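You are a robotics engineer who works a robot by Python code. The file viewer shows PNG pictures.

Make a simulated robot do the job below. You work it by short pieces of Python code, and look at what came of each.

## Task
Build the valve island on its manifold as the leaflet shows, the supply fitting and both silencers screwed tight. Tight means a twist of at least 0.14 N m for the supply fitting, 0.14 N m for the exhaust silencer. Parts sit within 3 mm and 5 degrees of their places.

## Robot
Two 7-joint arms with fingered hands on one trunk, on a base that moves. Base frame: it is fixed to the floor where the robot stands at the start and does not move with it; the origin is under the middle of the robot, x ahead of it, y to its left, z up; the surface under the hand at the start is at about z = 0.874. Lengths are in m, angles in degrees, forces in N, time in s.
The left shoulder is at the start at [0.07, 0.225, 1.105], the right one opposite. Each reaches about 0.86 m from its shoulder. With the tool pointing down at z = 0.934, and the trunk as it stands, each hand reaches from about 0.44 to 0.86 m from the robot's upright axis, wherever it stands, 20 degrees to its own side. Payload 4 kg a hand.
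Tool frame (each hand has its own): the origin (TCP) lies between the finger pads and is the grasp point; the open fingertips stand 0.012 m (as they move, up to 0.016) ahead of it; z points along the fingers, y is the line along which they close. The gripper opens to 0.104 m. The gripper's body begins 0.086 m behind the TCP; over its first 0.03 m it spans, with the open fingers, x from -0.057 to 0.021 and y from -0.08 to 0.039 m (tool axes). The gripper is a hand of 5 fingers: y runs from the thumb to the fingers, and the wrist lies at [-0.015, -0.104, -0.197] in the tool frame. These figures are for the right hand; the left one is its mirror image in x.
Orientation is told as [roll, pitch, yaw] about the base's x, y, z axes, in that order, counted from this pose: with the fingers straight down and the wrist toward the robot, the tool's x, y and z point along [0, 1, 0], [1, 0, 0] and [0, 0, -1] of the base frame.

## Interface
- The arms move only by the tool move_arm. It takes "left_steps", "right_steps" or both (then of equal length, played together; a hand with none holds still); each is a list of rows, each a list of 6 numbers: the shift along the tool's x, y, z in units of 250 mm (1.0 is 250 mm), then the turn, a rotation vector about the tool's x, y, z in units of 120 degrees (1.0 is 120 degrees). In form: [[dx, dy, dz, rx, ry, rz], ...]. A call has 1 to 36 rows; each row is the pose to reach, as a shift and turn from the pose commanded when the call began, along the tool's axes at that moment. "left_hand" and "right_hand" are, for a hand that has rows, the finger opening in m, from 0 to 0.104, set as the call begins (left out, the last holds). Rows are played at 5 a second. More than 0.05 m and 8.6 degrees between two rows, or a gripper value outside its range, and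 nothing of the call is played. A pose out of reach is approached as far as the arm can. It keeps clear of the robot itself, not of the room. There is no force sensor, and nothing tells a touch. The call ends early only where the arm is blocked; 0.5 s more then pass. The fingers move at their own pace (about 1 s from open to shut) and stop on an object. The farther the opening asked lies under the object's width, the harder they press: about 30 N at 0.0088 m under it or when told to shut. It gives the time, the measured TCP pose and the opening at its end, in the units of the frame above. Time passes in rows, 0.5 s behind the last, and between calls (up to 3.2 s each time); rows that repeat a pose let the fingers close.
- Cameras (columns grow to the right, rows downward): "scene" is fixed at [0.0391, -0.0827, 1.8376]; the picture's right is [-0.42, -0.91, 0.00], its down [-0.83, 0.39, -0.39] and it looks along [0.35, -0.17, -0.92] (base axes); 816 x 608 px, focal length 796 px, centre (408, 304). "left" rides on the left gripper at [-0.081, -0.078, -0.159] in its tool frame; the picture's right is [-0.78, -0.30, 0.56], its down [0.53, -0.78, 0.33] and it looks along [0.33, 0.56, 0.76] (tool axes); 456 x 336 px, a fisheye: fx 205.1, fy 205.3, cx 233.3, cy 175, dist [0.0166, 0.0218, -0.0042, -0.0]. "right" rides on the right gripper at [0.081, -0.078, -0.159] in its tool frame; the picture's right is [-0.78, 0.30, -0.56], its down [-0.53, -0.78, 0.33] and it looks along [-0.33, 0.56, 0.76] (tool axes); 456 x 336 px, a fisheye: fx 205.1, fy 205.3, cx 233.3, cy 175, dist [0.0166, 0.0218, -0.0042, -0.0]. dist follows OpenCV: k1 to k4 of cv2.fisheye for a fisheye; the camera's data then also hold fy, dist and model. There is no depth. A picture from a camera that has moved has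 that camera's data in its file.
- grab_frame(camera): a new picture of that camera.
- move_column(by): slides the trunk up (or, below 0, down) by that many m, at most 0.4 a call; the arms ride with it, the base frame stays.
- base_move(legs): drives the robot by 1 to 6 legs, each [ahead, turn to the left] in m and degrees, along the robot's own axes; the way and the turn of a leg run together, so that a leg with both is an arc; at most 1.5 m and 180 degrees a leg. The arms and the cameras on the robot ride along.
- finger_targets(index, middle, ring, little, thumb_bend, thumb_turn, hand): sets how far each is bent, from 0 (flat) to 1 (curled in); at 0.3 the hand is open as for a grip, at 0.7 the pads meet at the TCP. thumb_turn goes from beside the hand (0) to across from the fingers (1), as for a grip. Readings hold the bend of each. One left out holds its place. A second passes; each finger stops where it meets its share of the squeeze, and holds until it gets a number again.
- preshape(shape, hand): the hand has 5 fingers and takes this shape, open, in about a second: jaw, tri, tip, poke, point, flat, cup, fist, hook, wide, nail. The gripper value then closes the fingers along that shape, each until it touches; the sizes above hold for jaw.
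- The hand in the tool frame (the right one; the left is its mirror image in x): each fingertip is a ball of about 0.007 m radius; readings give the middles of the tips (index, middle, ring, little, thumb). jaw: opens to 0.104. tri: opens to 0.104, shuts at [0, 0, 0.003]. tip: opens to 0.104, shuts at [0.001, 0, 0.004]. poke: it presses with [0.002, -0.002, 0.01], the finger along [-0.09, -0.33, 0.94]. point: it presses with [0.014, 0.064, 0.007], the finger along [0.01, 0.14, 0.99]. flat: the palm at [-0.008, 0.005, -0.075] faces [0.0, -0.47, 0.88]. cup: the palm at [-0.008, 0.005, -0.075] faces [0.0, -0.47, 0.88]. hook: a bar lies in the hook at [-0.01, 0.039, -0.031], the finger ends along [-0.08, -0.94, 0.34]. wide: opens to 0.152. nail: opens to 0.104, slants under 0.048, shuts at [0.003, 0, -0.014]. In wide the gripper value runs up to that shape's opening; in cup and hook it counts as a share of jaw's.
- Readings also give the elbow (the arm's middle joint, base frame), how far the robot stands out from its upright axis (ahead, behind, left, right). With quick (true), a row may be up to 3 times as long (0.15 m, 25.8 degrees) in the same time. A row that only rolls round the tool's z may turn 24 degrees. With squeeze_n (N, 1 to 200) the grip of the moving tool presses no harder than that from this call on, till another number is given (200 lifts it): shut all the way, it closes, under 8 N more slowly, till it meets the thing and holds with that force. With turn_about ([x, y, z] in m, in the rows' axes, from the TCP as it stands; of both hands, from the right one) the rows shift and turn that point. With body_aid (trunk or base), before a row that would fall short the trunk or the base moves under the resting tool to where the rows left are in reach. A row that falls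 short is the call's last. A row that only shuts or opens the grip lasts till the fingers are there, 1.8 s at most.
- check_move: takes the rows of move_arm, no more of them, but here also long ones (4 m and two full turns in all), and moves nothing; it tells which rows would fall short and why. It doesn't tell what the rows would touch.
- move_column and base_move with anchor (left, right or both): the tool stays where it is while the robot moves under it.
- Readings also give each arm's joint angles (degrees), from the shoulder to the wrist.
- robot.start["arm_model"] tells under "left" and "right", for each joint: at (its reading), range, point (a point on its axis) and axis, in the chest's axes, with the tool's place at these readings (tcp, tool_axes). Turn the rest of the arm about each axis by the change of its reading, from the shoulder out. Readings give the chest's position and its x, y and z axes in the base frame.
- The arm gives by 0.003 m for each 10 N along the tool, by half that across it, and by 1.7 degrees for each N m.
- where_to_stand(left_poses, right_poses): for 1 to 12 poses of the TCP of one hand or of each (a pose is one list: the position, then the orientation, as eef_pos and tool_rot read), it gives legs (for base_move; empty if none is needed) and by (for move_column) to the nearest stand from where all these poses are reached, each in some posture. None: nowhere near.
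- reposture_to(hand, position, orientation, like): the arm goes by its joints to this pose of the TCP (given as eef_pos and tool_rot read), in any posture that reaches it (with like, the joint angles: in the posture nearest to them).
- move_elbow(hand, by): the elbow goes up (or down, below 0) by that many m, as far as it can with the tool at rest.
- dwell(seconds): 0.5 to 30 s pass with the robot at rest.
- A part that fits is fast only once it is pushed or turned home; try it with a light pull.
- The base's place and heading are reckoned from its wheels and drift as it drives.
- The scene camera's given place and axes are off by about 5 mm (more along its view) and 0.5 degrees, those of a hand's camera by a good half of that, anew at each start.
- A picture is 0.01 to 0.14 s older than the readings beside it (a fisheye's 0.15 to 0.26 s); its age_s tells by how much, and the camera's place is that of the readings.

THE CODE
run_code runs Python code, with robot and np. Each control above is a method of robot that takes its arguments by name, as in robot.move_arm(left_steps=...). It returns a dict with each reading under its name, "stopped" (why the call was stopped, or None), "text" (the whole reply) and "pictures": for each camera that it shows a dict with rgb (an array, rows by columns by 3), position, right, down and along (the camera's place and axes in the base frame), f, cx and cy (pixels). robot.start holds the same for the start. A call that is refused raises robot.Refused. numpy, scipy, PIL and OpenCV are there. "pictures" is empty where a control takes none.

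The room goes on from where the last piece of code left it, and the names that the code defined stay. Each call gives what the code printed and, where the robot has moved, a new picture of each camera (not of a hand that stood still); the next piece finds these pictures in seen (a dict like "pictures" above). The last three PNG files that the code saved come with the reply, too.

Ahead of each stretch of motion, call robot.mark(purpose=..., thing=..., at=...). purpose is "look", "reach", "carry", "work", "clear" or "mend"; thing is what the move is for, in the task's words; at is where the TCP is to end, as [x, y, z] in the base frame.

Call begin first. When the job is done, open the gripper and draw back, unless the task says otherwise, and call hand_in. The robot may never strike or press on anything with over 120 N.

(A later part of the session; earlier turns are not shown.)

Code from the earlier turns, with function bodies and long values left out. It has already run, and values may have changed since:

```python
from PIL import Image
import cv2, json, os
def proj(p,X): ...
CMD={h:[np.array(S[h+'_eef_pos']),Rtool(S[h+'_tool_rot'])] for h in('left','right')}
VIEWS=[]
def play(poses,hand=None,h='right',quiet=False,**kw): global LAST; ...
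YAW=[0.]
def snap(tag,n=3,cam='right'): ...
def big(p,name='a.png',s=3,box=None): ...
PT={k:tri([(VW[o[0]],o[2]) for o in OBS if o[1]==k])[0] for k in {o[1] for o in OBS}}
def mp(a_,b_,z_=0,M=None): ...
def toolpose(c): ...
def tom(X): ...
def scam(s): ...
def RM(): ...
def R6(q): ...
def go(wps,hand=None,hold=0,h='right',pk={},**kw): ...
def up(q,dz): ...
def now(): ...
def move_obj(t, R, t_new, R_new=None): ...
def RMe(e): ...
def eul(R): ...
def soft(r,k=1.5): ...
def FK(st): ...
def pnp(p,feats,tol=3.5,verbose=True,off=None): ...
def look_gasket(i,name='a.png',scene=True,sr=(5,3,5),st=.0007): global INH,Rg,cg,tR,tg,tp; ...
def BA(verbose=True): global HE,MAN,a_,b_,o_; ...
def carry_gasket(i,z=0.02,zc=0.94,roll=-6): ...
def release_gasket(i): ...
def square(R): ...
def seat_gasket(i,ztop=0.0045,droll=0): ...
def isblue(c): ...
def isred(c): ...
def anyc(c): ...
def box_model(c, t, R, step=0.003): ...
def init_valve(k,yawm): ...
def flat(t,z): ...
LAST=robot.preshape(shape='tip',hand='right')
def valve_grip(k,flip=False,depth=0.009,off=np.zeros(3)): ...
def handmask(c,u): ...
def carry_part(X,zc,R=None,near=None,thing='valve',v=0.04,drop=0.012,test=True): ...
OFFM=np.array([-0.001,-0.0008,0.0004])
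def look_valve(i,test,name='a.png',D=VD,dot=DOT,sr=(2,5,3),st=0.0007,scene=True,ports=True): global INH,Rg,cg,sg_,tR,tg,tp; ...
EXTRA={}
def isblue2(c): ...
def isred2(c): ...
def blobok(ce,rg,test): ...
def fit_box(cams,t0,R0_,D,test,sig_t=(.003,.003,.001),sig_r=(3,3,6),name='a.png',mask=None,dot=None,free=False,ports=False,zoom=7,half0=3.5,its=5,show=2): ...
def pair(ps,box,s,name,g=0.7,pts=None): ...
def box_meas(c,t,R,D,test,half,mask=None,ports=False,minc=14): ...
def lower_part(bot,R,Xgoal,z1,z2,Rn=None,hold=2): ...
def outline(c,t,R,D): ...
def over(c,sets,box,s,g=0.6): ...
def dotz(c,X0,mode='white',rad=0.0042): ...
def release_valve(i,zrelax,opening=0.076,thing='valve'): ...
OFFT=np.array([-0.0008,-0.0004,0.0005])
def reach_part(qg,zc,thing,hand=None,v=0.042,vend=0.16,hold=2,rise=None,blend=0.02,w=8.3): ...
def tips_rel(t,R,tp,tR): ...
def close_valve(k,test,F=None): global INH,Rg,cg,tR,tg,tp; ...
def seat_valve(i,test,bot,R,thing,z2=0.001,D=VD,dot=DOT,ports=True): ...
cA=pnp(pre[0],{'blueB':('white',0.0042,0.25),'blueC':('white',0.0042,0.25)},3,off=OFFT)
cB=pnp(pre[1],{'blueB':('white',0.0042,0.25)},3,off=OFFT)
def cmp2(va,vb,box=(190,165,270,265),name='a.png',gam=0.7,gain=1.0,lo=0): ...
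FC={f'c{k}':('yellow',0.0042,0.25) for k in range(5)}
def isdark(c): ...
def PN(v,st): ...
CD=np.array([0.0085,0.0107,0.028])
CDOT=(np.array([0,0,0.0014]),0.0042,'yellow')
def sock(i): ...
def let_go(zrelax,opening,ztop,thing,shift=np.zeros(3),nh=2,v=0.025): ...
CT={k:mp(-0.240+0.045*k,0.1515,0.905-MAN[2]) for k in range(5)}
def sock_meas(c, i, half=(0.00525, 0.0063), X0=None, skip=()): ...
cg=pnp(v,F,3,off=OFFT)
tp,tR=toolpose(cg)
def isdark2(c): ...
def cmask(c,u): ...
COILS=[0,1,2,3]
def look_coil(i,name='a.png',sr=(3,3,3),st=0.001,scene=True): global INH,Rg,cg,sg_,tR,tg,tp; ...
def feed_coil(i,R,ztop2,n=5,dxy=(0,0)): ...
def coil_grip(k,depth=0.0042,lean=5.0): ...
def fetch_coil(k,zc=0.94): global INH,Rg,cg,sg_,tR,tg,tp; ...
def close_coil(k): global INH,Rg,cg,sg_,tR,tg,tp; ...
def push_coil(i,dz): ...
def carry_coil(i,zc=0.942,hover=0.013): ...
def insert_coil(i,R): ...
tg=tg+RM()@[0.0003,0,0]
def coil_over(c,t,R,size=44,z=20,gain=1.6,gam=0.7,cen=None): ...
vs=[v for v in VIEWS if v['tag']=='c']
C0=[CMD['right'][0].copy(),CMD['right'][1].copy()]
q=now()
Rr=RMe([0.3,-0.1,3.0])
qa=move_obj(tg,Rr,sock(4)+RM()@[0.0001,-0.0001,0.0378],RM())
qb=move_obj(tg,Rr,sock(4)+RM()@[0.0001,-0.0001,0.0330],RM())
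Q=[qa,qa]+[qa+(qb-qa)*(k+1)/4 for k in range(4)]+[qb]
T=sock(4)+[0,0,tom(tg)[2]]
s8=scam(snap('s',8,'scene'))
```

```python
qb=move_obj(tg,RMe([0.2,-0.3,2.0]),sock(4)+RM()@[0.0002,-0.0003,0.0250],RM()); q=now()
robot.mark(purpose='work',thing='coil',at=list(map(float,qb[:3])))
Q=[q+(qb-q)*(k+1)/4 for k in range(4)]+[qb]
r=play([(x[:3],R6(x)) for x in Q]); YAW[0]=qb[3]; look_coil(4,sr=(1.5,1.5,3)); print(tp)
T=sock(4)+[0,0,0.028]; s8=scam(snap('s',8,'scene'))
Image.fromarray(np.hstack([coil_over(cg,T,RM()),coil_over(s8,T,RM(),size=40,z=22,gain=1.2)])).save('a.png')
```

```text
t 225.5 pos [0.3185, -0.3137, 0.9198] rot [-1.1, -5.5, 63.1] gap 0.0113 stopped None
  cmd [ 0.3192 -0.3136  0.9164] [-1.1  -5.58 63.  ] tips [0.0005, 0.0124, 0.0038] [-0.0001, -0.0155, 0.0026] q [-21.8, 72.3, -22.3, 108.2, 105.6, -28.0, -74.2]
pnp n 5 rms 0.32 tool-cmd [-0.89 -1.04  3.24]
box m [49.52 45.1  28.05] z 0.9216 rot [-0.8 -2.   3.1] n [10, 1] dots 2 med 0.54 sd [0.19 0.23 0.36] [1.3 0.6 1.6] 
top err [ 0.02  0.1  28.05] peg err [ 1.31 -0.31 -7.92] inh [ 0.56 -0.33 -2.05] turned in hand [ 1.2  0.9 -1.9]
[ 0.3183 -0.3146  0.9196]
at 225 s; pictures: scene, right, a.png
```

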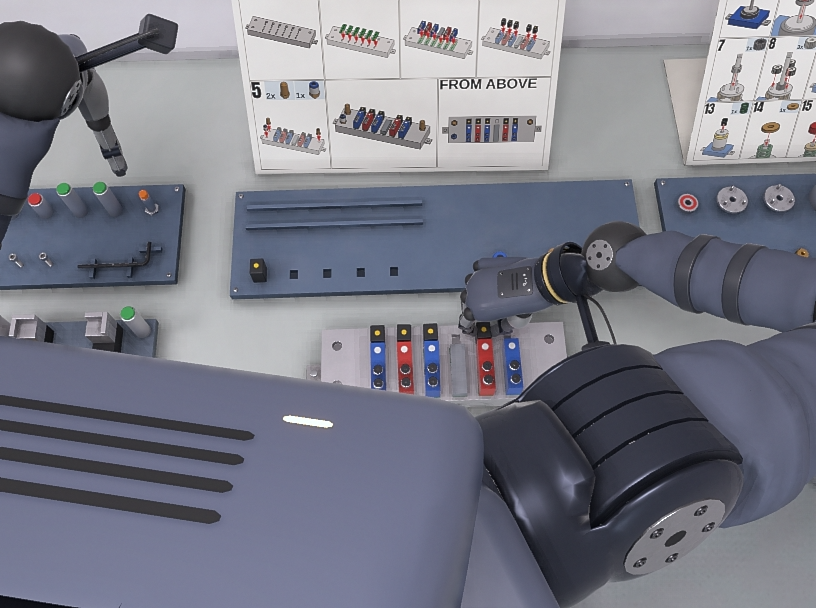

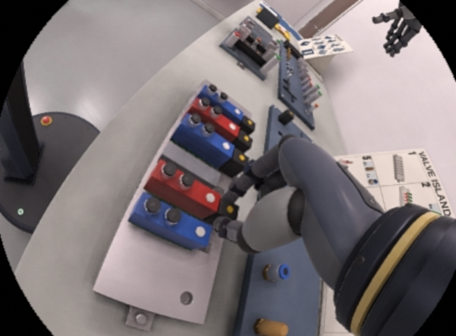

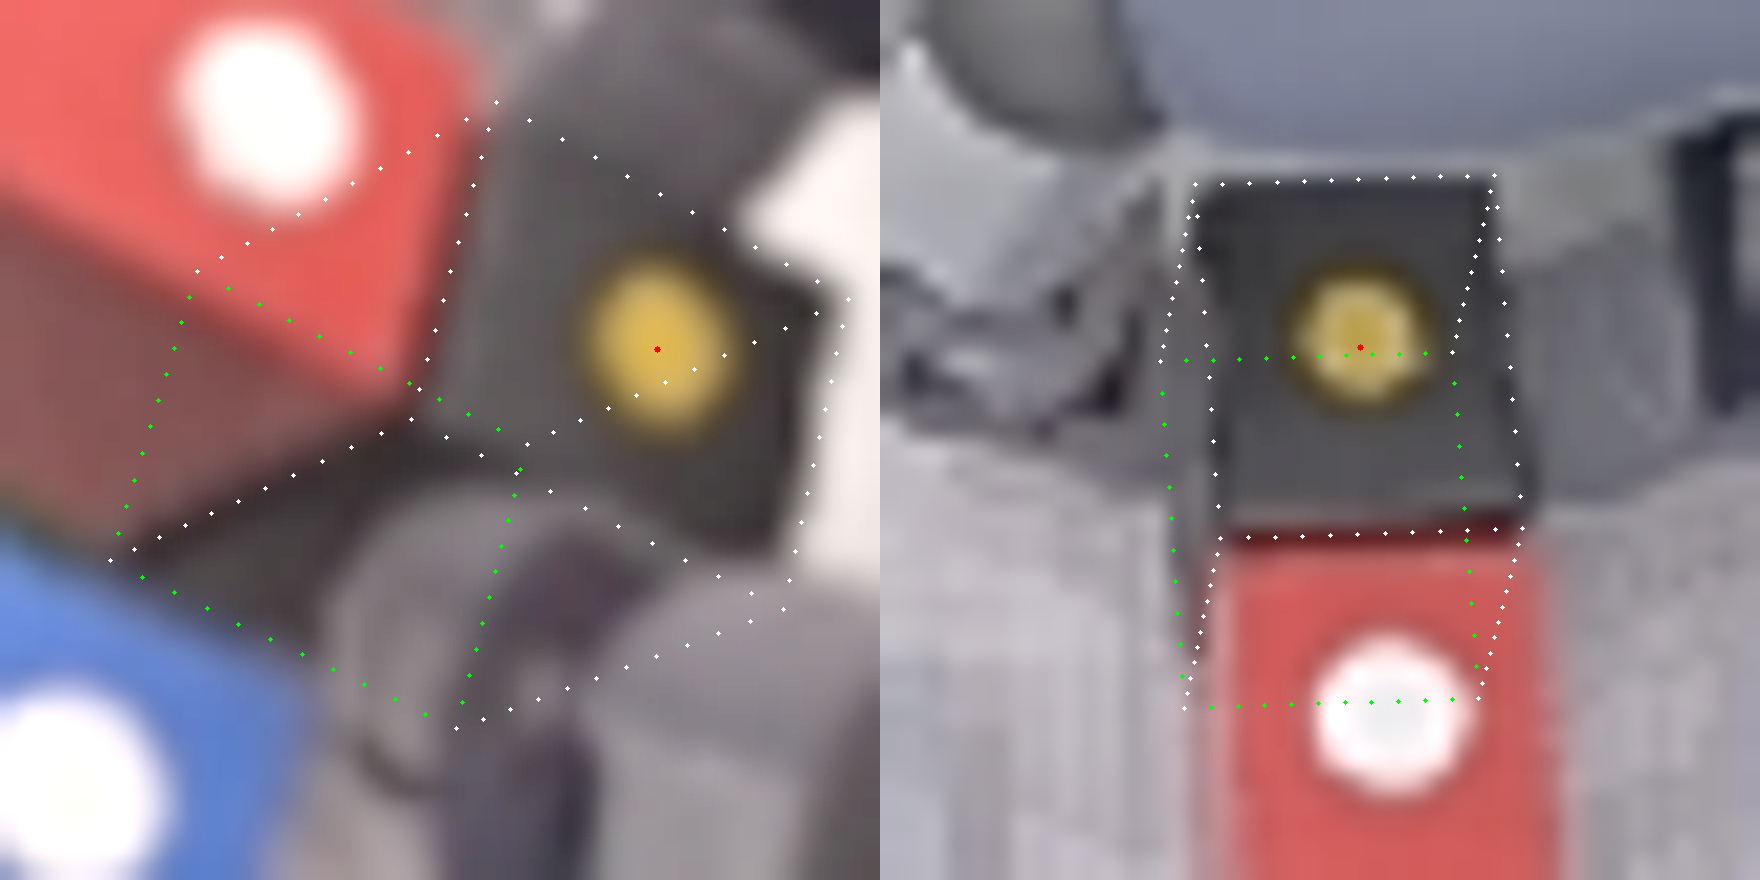

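```python
let_go(0.9197,0.024,0.944,'coil')
PT['m0']=sock(0)+RM()@[-0.0001,0.0001,0.0297]
qg=coil_grip(0); q0=now(); q0[:3]+=RM()@[-0.02,0.04,0]; q1=qg.copy(); q1[2]=0.93
robot.mark(purpose='reach',thing='coil',at=list(map(float,qg[:3])))
go([q0,q1,qg],hand=0.027,hold=2,pk=dict(v=0.04,w=8.3,acc=0.4,vend=0.13,blend=0.014))
v=snap('pre'); cg=pnp(v,{'c0':FC['c0']},3,off=OFFT); tp,tR=toolpose(cg); print(tips_rel(CT[0],RM(),tp,tR))
sg_=scam(snap('s',cam='scene'))
for i in (0,1,2,4): t_,R_=fit_box([sg_],sock(i)+[0,0,0.028],RM(),CD,isdark2,(.002,.002,.0005),(1,1,3),None,dot=CDOT,mask=cmask,zoom=12,half0=2.4)
big(sg_,'c.png',6,(310,300,580,420))
```

```text
t 226.7 pos [0.3192, -0.3147, 0.9439] rot [-1.0, -5.5, 63.1] gap 0.0246 stopped None
  cmd [ 0.3192 -0.3136  0.944 ] [-1.1  -5.58 63.  ] tips [0.0003, 0.0194, 0.0039] [0.0003, -0.0197, 0.0035] q [-23.5, 77.9, -21.5, 111.9, 109.2, -25.1, -73.2]
t 229.8 pos [0.5313, -0.0909, 0.9027] rot [-0.1, -4.9, 66.5] gap 0.0279 stopped None
  cmd [ 0.5319 -0.0908  0.9032] [ 0.   -5.   66.58] tips [0.0001, 0.0203, 0.0039] [0.0006, -0.0226, 0.003] q [29.4, 26.7, -45.9, 77.5, 67.8, -50.9, -46.1]
pnp n 1 rms 0.08 tool-cmd [-2.29 -0.77  0.36]
[[-20.2  -0.6  -3.6]
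 [ 22.6  -1.1  -6.3]]
box m [-82.67  45.4   28.02] z 0.9216 rot [-0.   0.  -1.1] n [19] dots 1 med 0.18 sd [0.14 0.27 0.5 ] [1.  0.6 1.2] 
box m [-49.56  45.46  28.02] z 0.9216 rot [ 0.  -0.2 -2. ] n [13] dots 1 med 0.11 sd [0.15 0.27 0.5 ] [1.  0.9 1.2] 
box m [-16.37  45.39  28.02] z 0.9216 rot [-0.2 -0.   1.1] n [16] dots 1 med 0.31 sd [0.16 0.27 0.5 ] [1.  0.6 1.3] 
box m [49.79 45.42 28.02] z 0.9216 rot [-0.3  0.   2.3] n [21] dots 1 med 0.29 sd [0.16 0.27 0.5 ] [0.9 0.6 1.3]
at 230 s; pictures: scene, right, c.png
```

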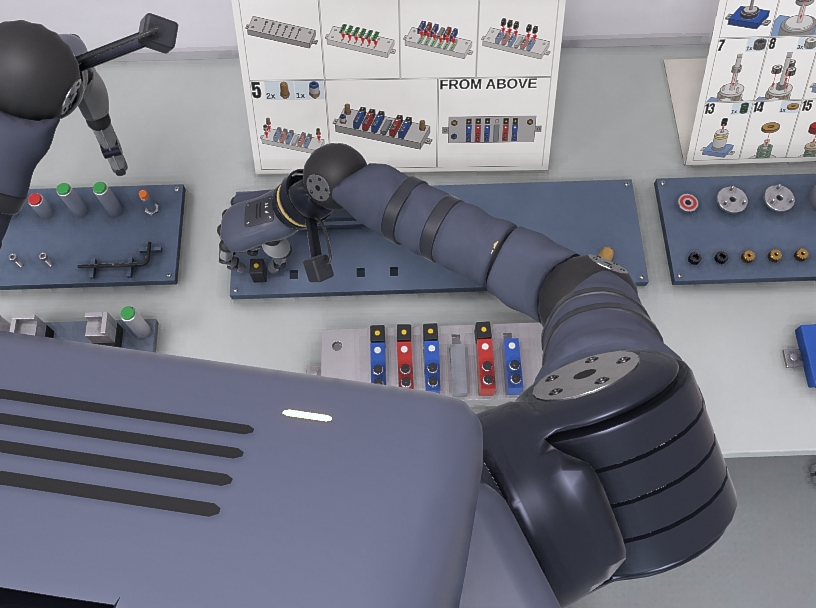

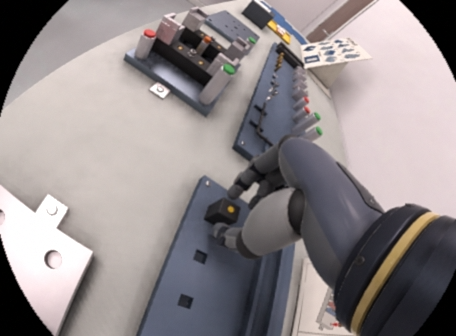

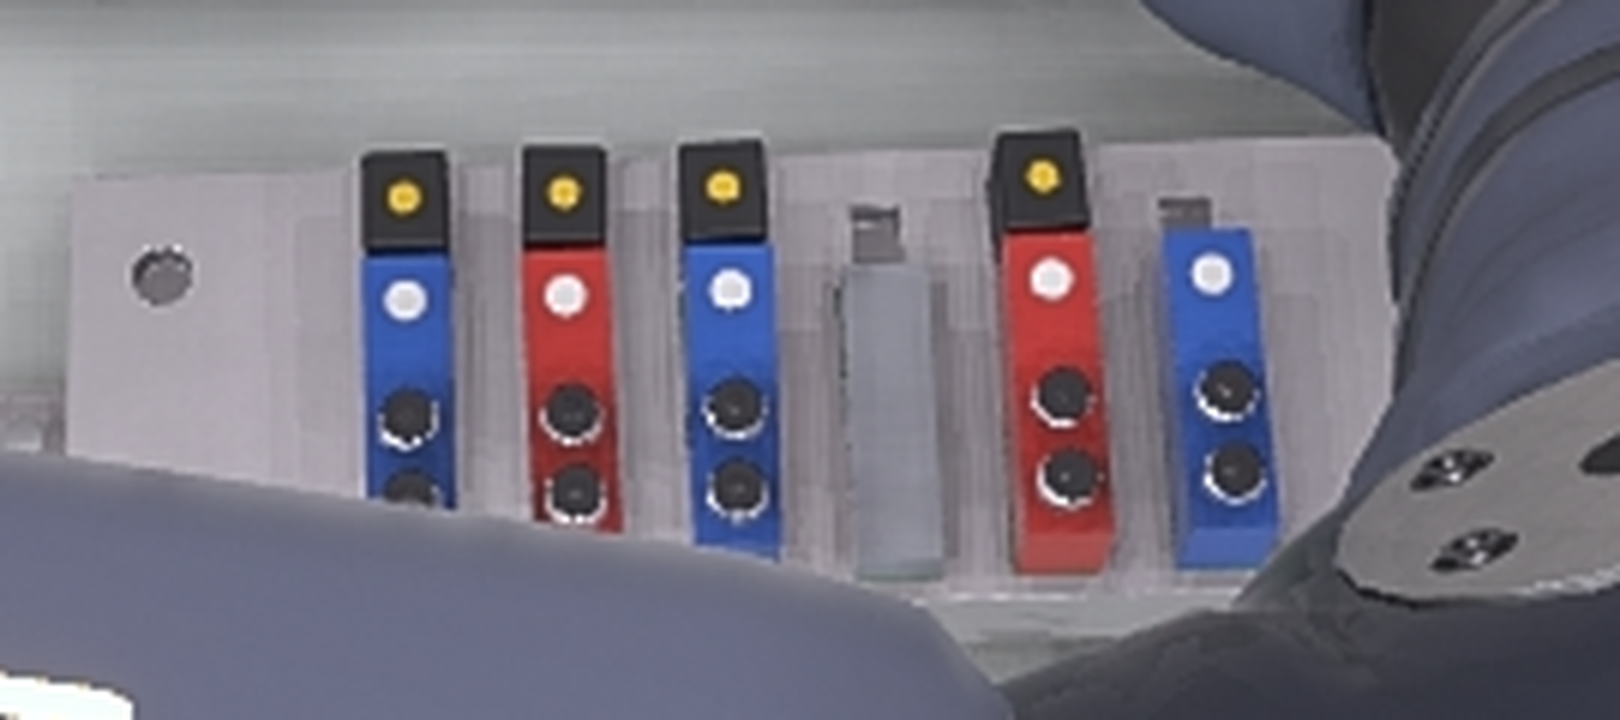

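```python
r=play([tuple(CMD['right'])],hand=0.0,squeeze_n=8); COILS.remove(0)
v=snap('g'); cg=pnp(v,{'c0':FC['c0']},1.5,off=np.array([-0.002,-0.0007,0.0004])); tp,tR=toolpose(cg); sg_=scam(snap('s',cam='scene'))
tg,Rg=fit_box([cg,sg_],CT[0],RM(),CD,isdark,(.001,.001,.0005),(1,1,2),'g.png',dot=CDOT,mask=cmask,zoom=12,half0=2.4)
INH=(tR.T@(tg-tp),tR.T@Rg); print(INH[0]*1000,tips_rel(tg,Rg,tp,tR))
T=np.array(r['right_fingertips']); w=T[0,1]-T[4,1]; print(w)
if 0.024<w<0.032:
    e=eul(Rg); INH=(INH[0]+[0.0002,0,0.0002],tR.T@RMe([e[0]*0.5,e[1]*0.7,(e[2]-1.2)*0.7]))
    OFFM0=OFFM.copy(); OFFM=np.array([-0.0017,-0.0012,0.0003]); carry_coil(5); OFFM=OFFM0
    look_coil(5,sr=(1.5,1.5,3)); cmp2([v for v in VIEWS if v['tag']=='g'][-1],VIEWS[-1],(190,175,270,245),'c.png',gam=0.8,gain=1.8)
```

```text
t 230.9 pos [0.5313, -0.0913, 0.9026] rot [-0.1, -4.9, 66.5] gap 0.0157 stopped None
  cmd [ 0.5319 -0.0908  0.9032] [ 0.   -5.   66.58] tips [0.0014, 0.0132, 0.0037] [0.0002, -0.0153, 0.003] q [29.4, 26.7, -45.9, 77.6, 67.8, -50.9, -46.1]
pnp n 1 rms 0.13 tool-cmd [-1.79 -0.14  0.69]
box m [-239.15  151.16   11.99] z 0.9056 rot [-0.3 -0.4  0.3] n [10, 25] dots 2 med 0.32 sd [0.18 0.21 0.37] [0.6 0.5 0.7] 
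[ 0.01   -1.1325 -1.7392] [[-14.8  -1.3  -4.1]
 [ 13.7  -0.2  -6. ]]
0.028499999999999998
[[-241.0, 153.0, 12.0], [-241.0, 153.0, 16.0], [-241.0, 153.0, 22.0], [-241.0, 153.0, 35.0], [-221.0, 149.0, 48.0], [-187.0, 142.0, 48.0], [-154.0, 136.0, 48.0], [-120.0, 129.0, 48.0], [-87.0, 123.0, 48.0], [-53.0, 116.0, 48.0], [-20.0, 109.0, 48.0], [14.0, 103.0, 48.0], [48.0, 96.0, 48.0], [71.0, 84.0, 47.0], [77.0, 65.0, 45.0], [79.0, 51.0, 43.0], [79.0, 46.0, 39.0], [79.0, 46.0, 39.0], [79.0, 46.0, 39.0]]
t 234.9 pos [0.3074, -0.3424, 0.932] rot [-0.5, -5.1, 67.3] gap 0.0126 stopped None
  cmd [ 0.3067 -0.3427  0.9328] [-0.32 -5.05 67.18] tips [0.0014, 0.0132, 0.0037] [-0.0001, -0.0148, 0.0033] q [-30.2, 77.3, -14.4, 106.8, 118.8, -31.8, -87.6]
pnp n 5 rms 0.28 tool-cmd [-1.54 -1.34 -0.15]
box m [81.38 45.78 39.94] z 0.9335 rot [0.4 0.7 1. ] n [14, 7] dots 2 med 0.34 sd [0.15 0.16 0.3 ] [0.7 0.7 0.8] 
top err [-1.12  0.78 39.94] peg err [-1.59  1.04  3.94] inh [-0.37 -0.01 -0.82] turned in hand [-0.9 -0.2 -1. ]
at 235 s; pictures: scene, right, g.png, a.png, c.png
```

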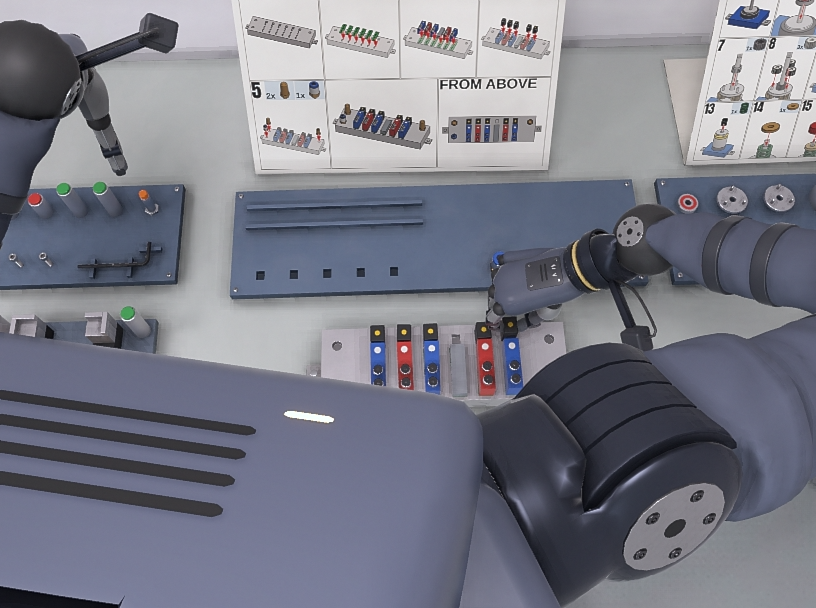

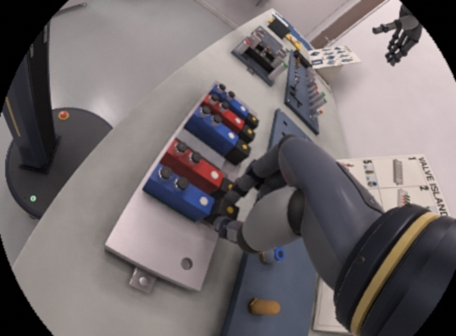

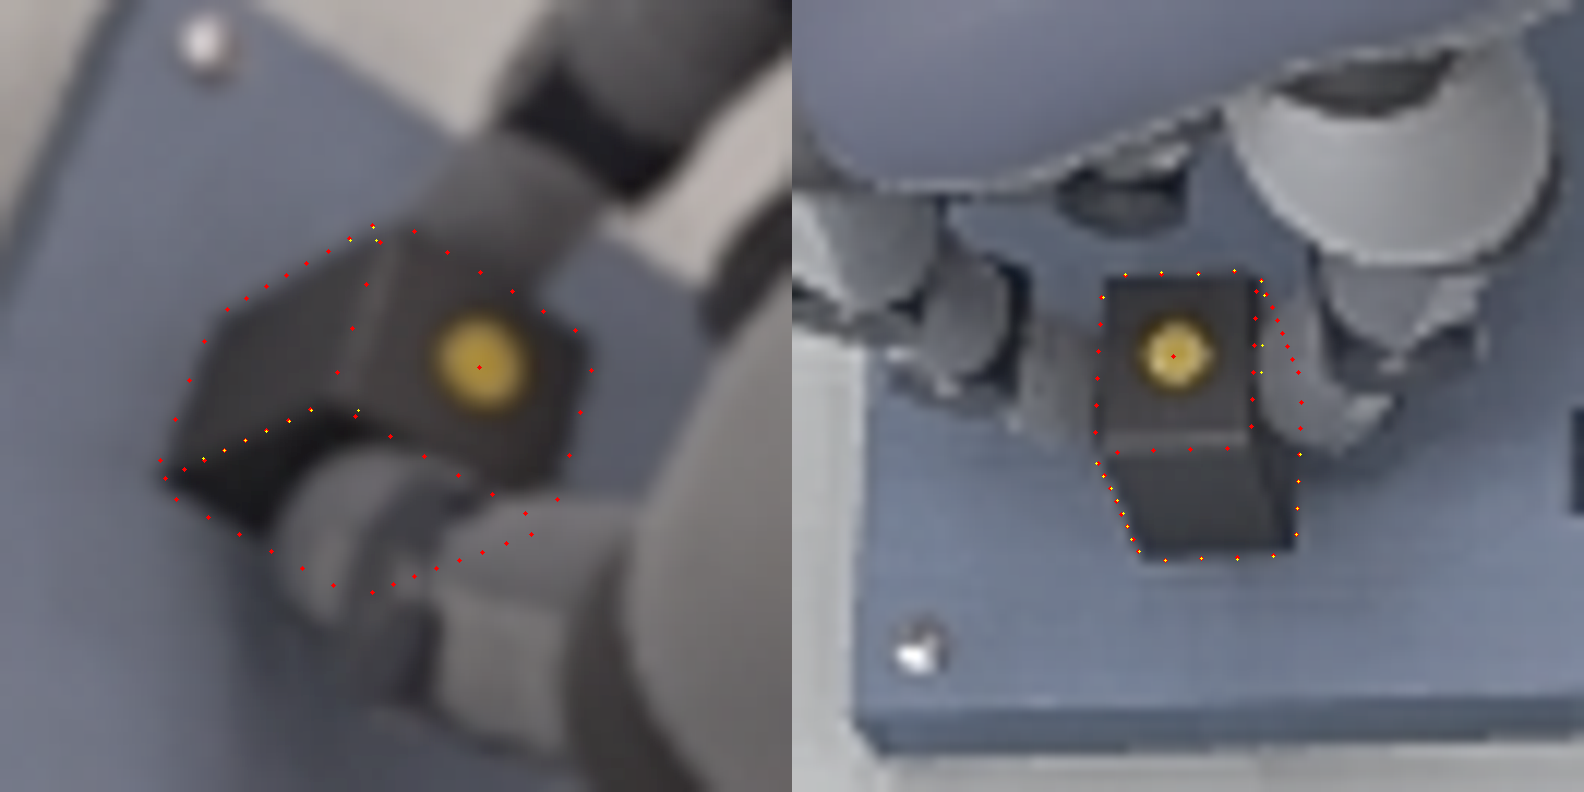

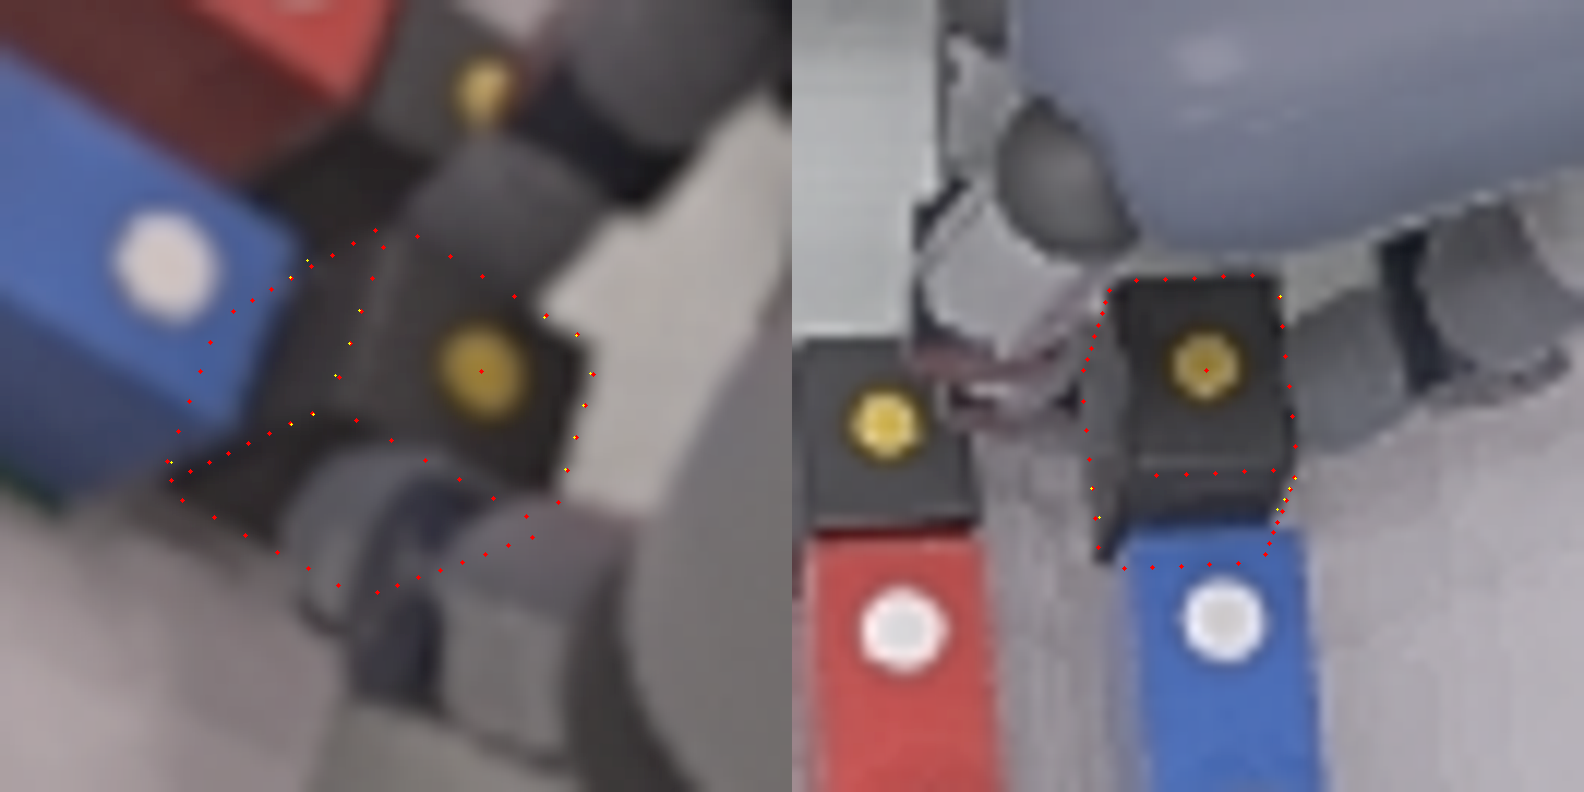

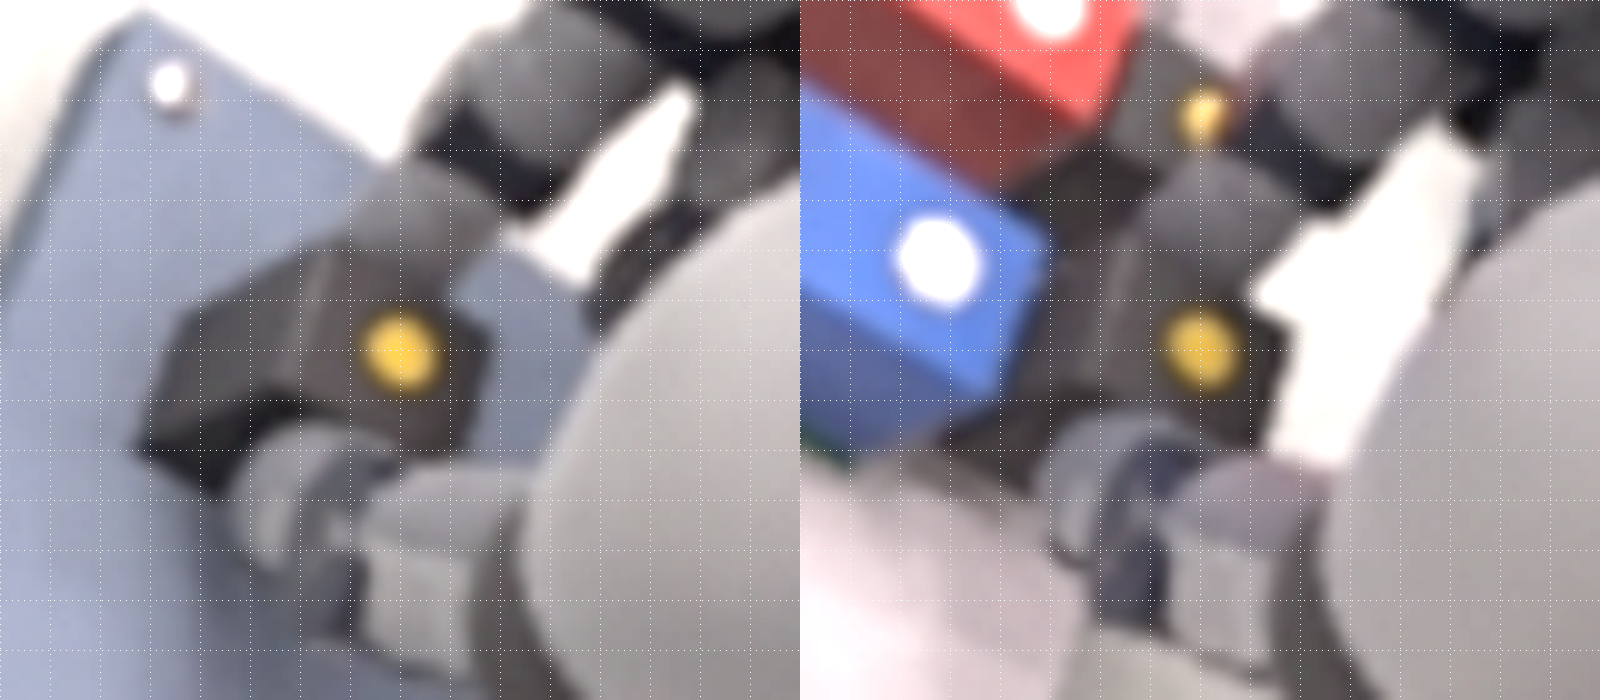

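```python
qa=move_obj(tg,RMe([0.3,0.5,0.8]),sock(5)+RM()@[0.0001,-0.0001,0.0372],RM())
r=play([(x[:3],R6(x)) for x in [up(qa,0.0025),up(qa,0.001),qa,qa]]); YAW[0]=qa[3]; look_coil(5,sr=(1.5,1.5,3))
T=sock(5)+[0,0,tom(tg)[2]]; s8=scam(snap('s',8,'scene'))
Image.fromarray(np.hstack([coil_over(cg,T,RM()),coil_over(s8,T,RM(),size=40,z=22,gain=1.2)])).save('a.png')
```

```text
t 235.8 pos [0.3052, -0.3441, 0.9307] rot [0.0, -4.3, 66.5] gap 0.0126 stopped None
  cmd [ 0.3054 -0.3435  0.9301] [-0.02 -4.55 66.36] tips [0.0014, 0.0132, 0.0037] [-0.0001, -0.0148, 0.0033] q [-29.5, 77.4, -15.5, 107.0, 117.4, -31.1, -85.6]
pnp n 5 rms 0.25 tool-cmd [-1.25 -1.21  0.38]
box m [82.43 45.09 37.74] z 0.9313 rot [ 0.4 -0.   0.3] n [11, 6] dots 2 med 0.3 sd [0.16 0.16 0.33] [0.7 0.8 0.9] 
top err [-0.07  0.09 37.74] peg err [-0.04  0.37  1.74] inh [-0.32 -0.07 -0.86] turned in hand [ 0.1 -0.4  0. ]
at 236 s; pictures: scene, a.png
```

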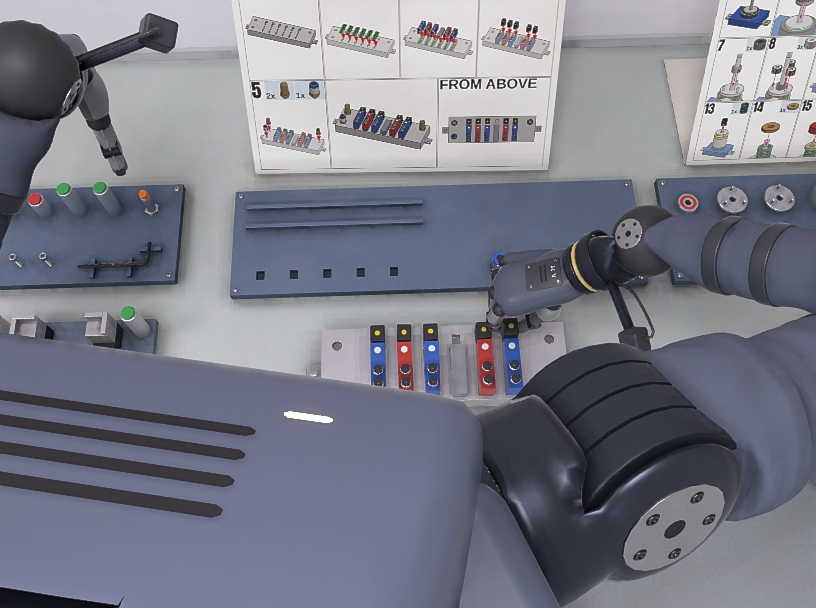

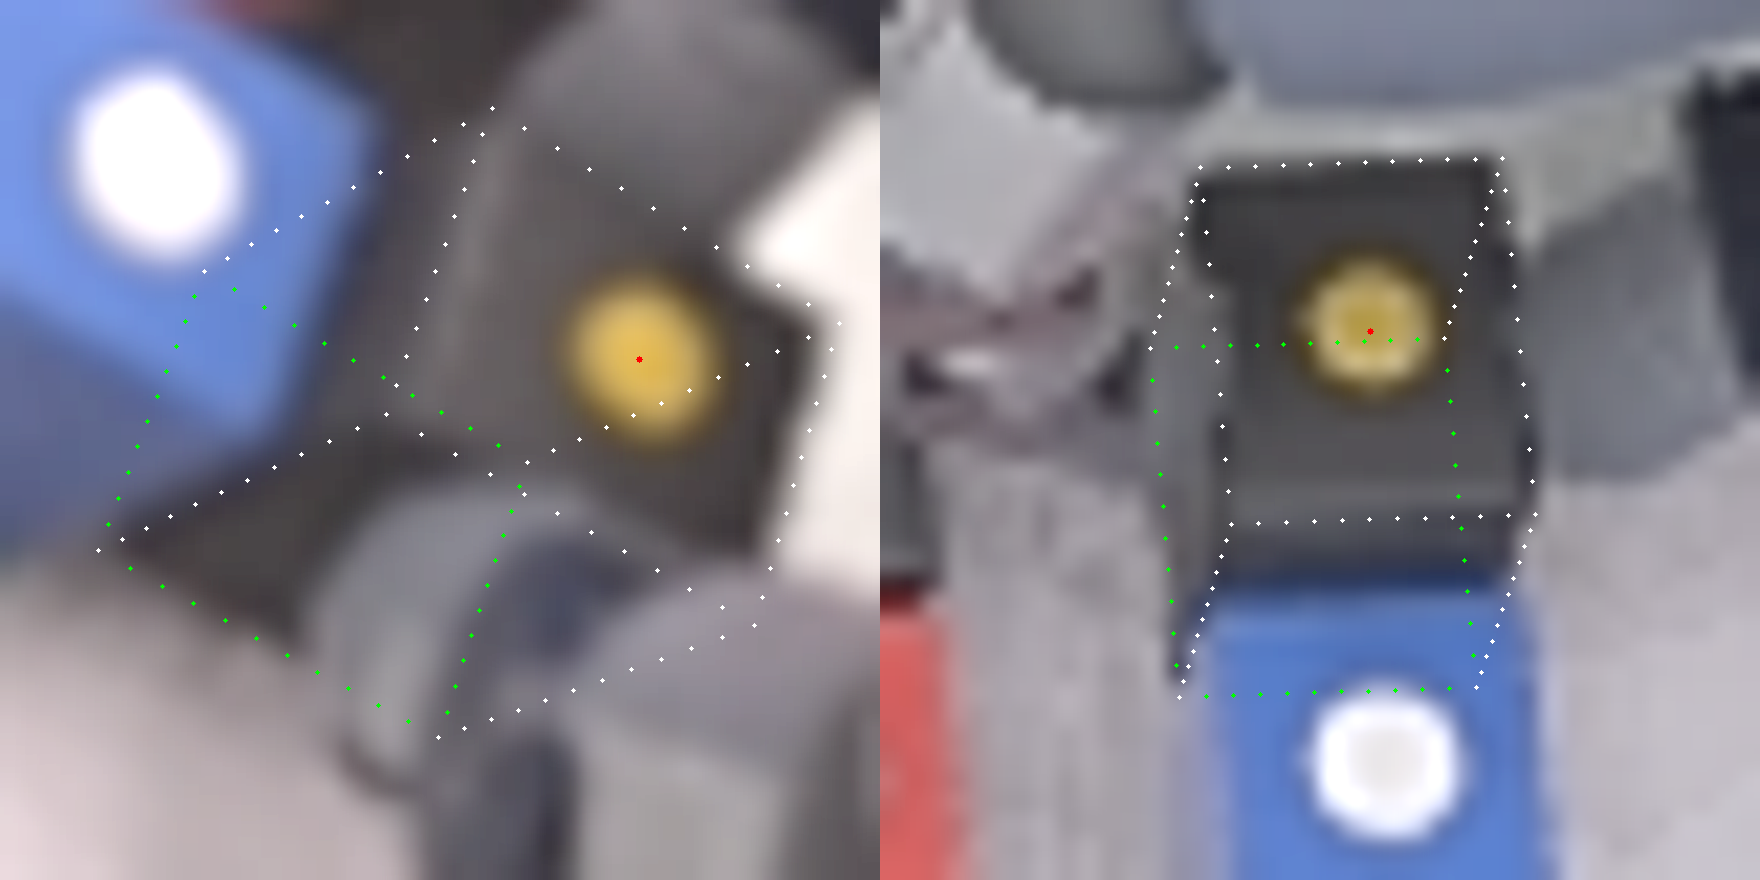

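```python
q=now(); qb=up(q,-0.0052); qb[:3]+=RM()@[0.0001,-0.0002,0]
r=play([(x[:3],R6(x)) for x in [q+(qb-q)*(k+1)/4 for k in range(4)]+[qb]]); look_coil(5,sr=(1.5,1.5,2))
lag=tp[2]-CMD['right'][0][2]
if lag<0.0014 and tom(tg)[2]<0.034: push_coil(5,tom(tg)[2]-0.0254)
T=sock(5)+[0,0,0.028]; s8=scam(snap('s',8,'scene'))
Image.fromarray(np.hstack([coil_over(cg,T,RM()),coil_over(s8,T,RM(),size=40,z=22,gain=1.2)])).save('a.png')
```

```text
t 236.9 pos [0.3046, -0.3443, 0.9253] rot [-0.1, -4.4, 66.4] gap 0.0126 stopped None
  cmd [ 0.3052 -0.3435  0.9249] [-0.02 -4.55 66.36] tips [0.0014, 0.0132, 0.0037] [-0.0001, -0.0148, 0.0033] q [-28.5, 76.3, -16.4, 106.2, 116.4, -31.6, -85.5]
pnp n 5 rms 0.26 tool-cmd [-0.92 -0.58  0.5 ]
box m [82.16 44.75 33.21] z 0.9268 rot [ 0.6 -0.5  0.8] n [7, 3] dots 2 med 0.35 sd [0.16 0.19 0.34] [0.9 1.3 1.3] 
top err [-0.34 -0.25 33.21] peg err [-0.04  0.13 -2.79] inh [-0.13 -0.37 -1.43] turned in hand [ 0.5 -0.2 -0.5]
t 238.1 pos [0.3065, -0.3438, 0.9202] rot [-0.2, -4.4, 66.5] gap 0.0127 stopped None
  cmd [ 0.3053 -0.3438  0.9171] [-0.02 -4.55 66.36] tips [0.0014, 0.0132, 0.0037] [0.0016, -0.0143, 0.0033] q [-27.1, 74.9, -17.2, 105.2, 115.3, -32.4, -85.5]
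pnp n 5 rms 0.26 tool-cmd [-0.43 -0.23  1.73]
box m [82.38 44.94 28.13] z 0.9217 rot [-0.7 -0.4  1. ] n [7, 2] dots 2 med 0.26 sd [0.18 0.19 0.35] [1.3 1.3 1.4] 
top err [-0.12 -0.06 28.13] peg err [ 0.17 -0.47 -7.87] inh [ 0.14 -0.79 -2.96] turned in hand [-0.   1.3 -0.1]
[ 0.3048 -0.344   0.9188]
at 238 s; pictures: scene, right, a.png
```

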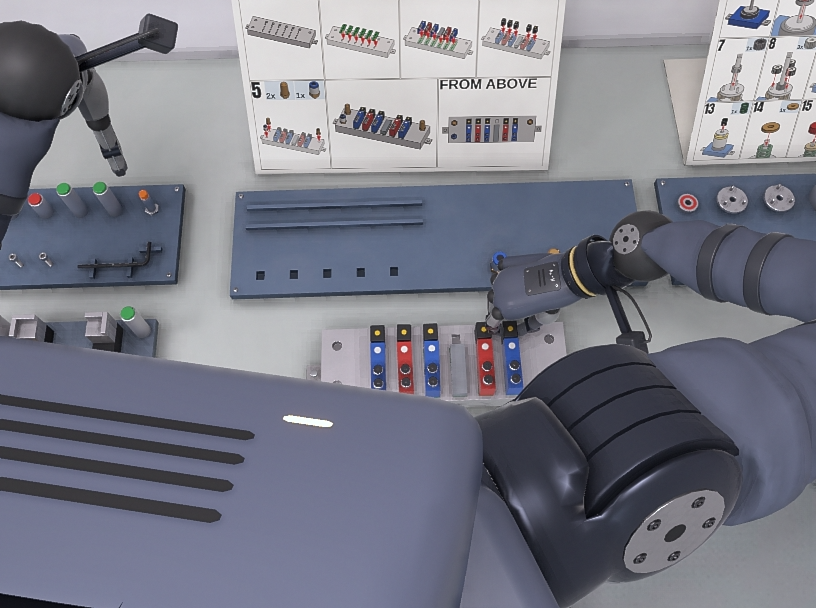

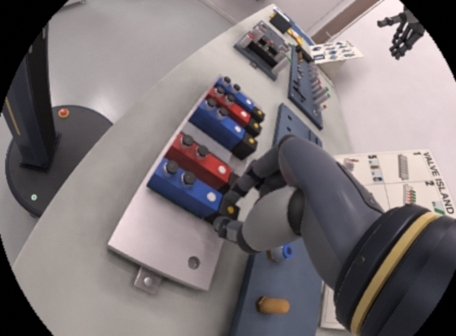

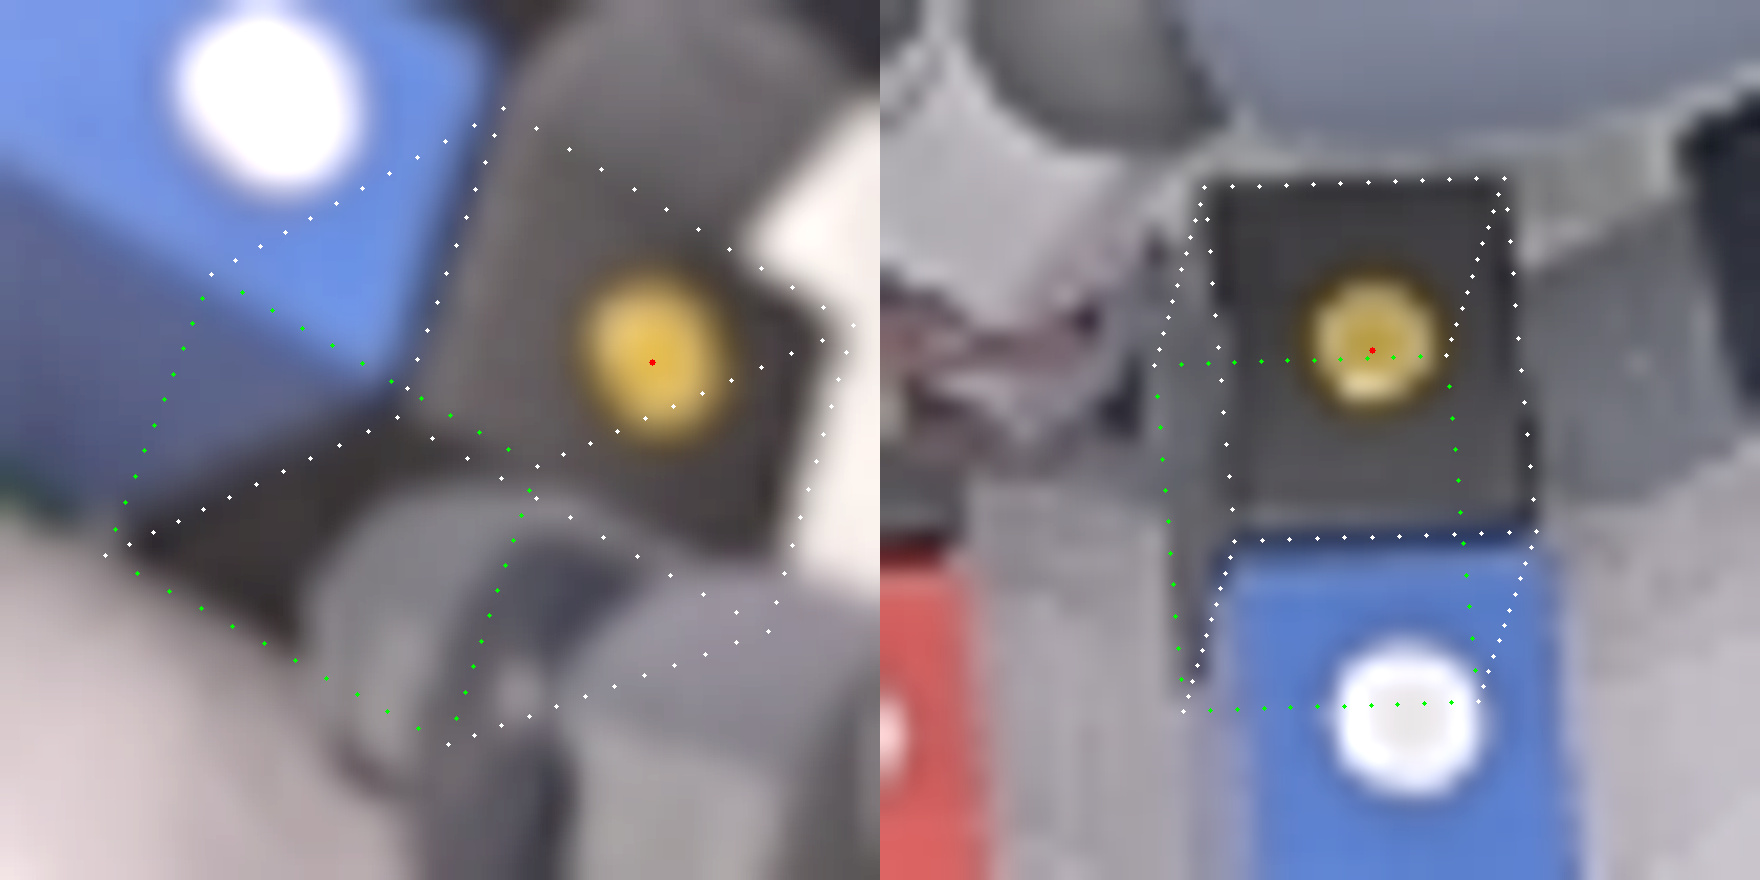

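```python
pres=[v for v in VIEWS if v['tag']=='pre']; print([np.round(tom(v['cmd'][0])*1000).tolist() for v in pres])
vb=[v for v in pres if abs(tom(v['cmd'][0])[0]-0.079)<0.005][-1]; cC=pnp(vb,{'c4':FC['c4'],'blueB':('white',0.0042,0.25)},3,off=OFFT)
cs=[v for v in VIEWS if v['tag']=='c']; cD=pnp(cs[10],EXTRA,3); cE=cg
def zoomat(c,X,size=60,z=10,gam=0.7):
    u=proj(c,X); box=(int(u[0]-size/2),int(u[1]-size/2),int(u[0]-size/2)+size,int(u[1]-size/2)+size)
    im=np.array(Image.fromarray(c['rgb']).crop(box).resize((size*z,size*z),Image.BICUBIC)); return (255*(im/255.)**gam).astype(np.uint8),box
Xf=mp(0.080,0.1515,0); Xs=mp(0.150,0.1515,0)
Image.fromarray(np.vstack([np.hstack([zoomat(c,Xf)[0] for c in (cA,cC,cD)]),np.hstack([zoomat(c,Xs)[0] for c in (cA,cB,cE)])])).save('a.png')
print(LAST['text'][-700:])
```

```text
[[114.0, 239.0, 3.0], [249.0, 239.0, 2.0], [23.0, 246.0, -5.0], [79.0, 233.0, 3.0], [-61.0, 152.0, 25.0], [-106.0, 153.0, 10.0], [-151.0, 153.0, 10.0], [-196.0, 153.0, 10.0], [-241.0, 153.0, 10.0]]
pnp n 2 rms 0.09 tool-cmd [-1.21 -0.16  1.03]
pnp n 5 rms 0.27 tool-cmd [-1.89 -1.25  0.12]
ight_tool_rot: [-0.2, -4.4, 66.5]
right_finger_gap: 0.0127
right_shape: tip
right_bend: [0.65, 1.0, 1.0, 1.0, 0.65, 1.0]
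right_fingertips: [[0.0014, 0.0132, 0.0037], [-0.0075, -0.0029, -0.0574], [-0.025, -0.0045, -0.0659], [-0.037, -0.006, -0.0702], [0.0016, -0.0143, 0.0033]]
right_joint angles: [-27.1, 74.9, -17.2, 105.2, 115.3, -32.4, -85.5]
right_elbow: [0.0453, -0.5425, 1.305]
right joints allow a turn about the tool's z of: [20.0, -160.0]
trunk travel left (down, up): [-0.89, 0.05]
robot x, y, heading: [0.0024, -0.004, 0.2]
stands out: [0.686, 0.27, 0.318, 0.613]
chest position: [-0.0006, 0.0007, 1.396]
chest axes: [[1.0, -0.0001, 0.0005], [0.0001, 1.0, -0.0001], [-0.0005, 0.0001, 1.0]]
at 238 s; pictures: a.png
```

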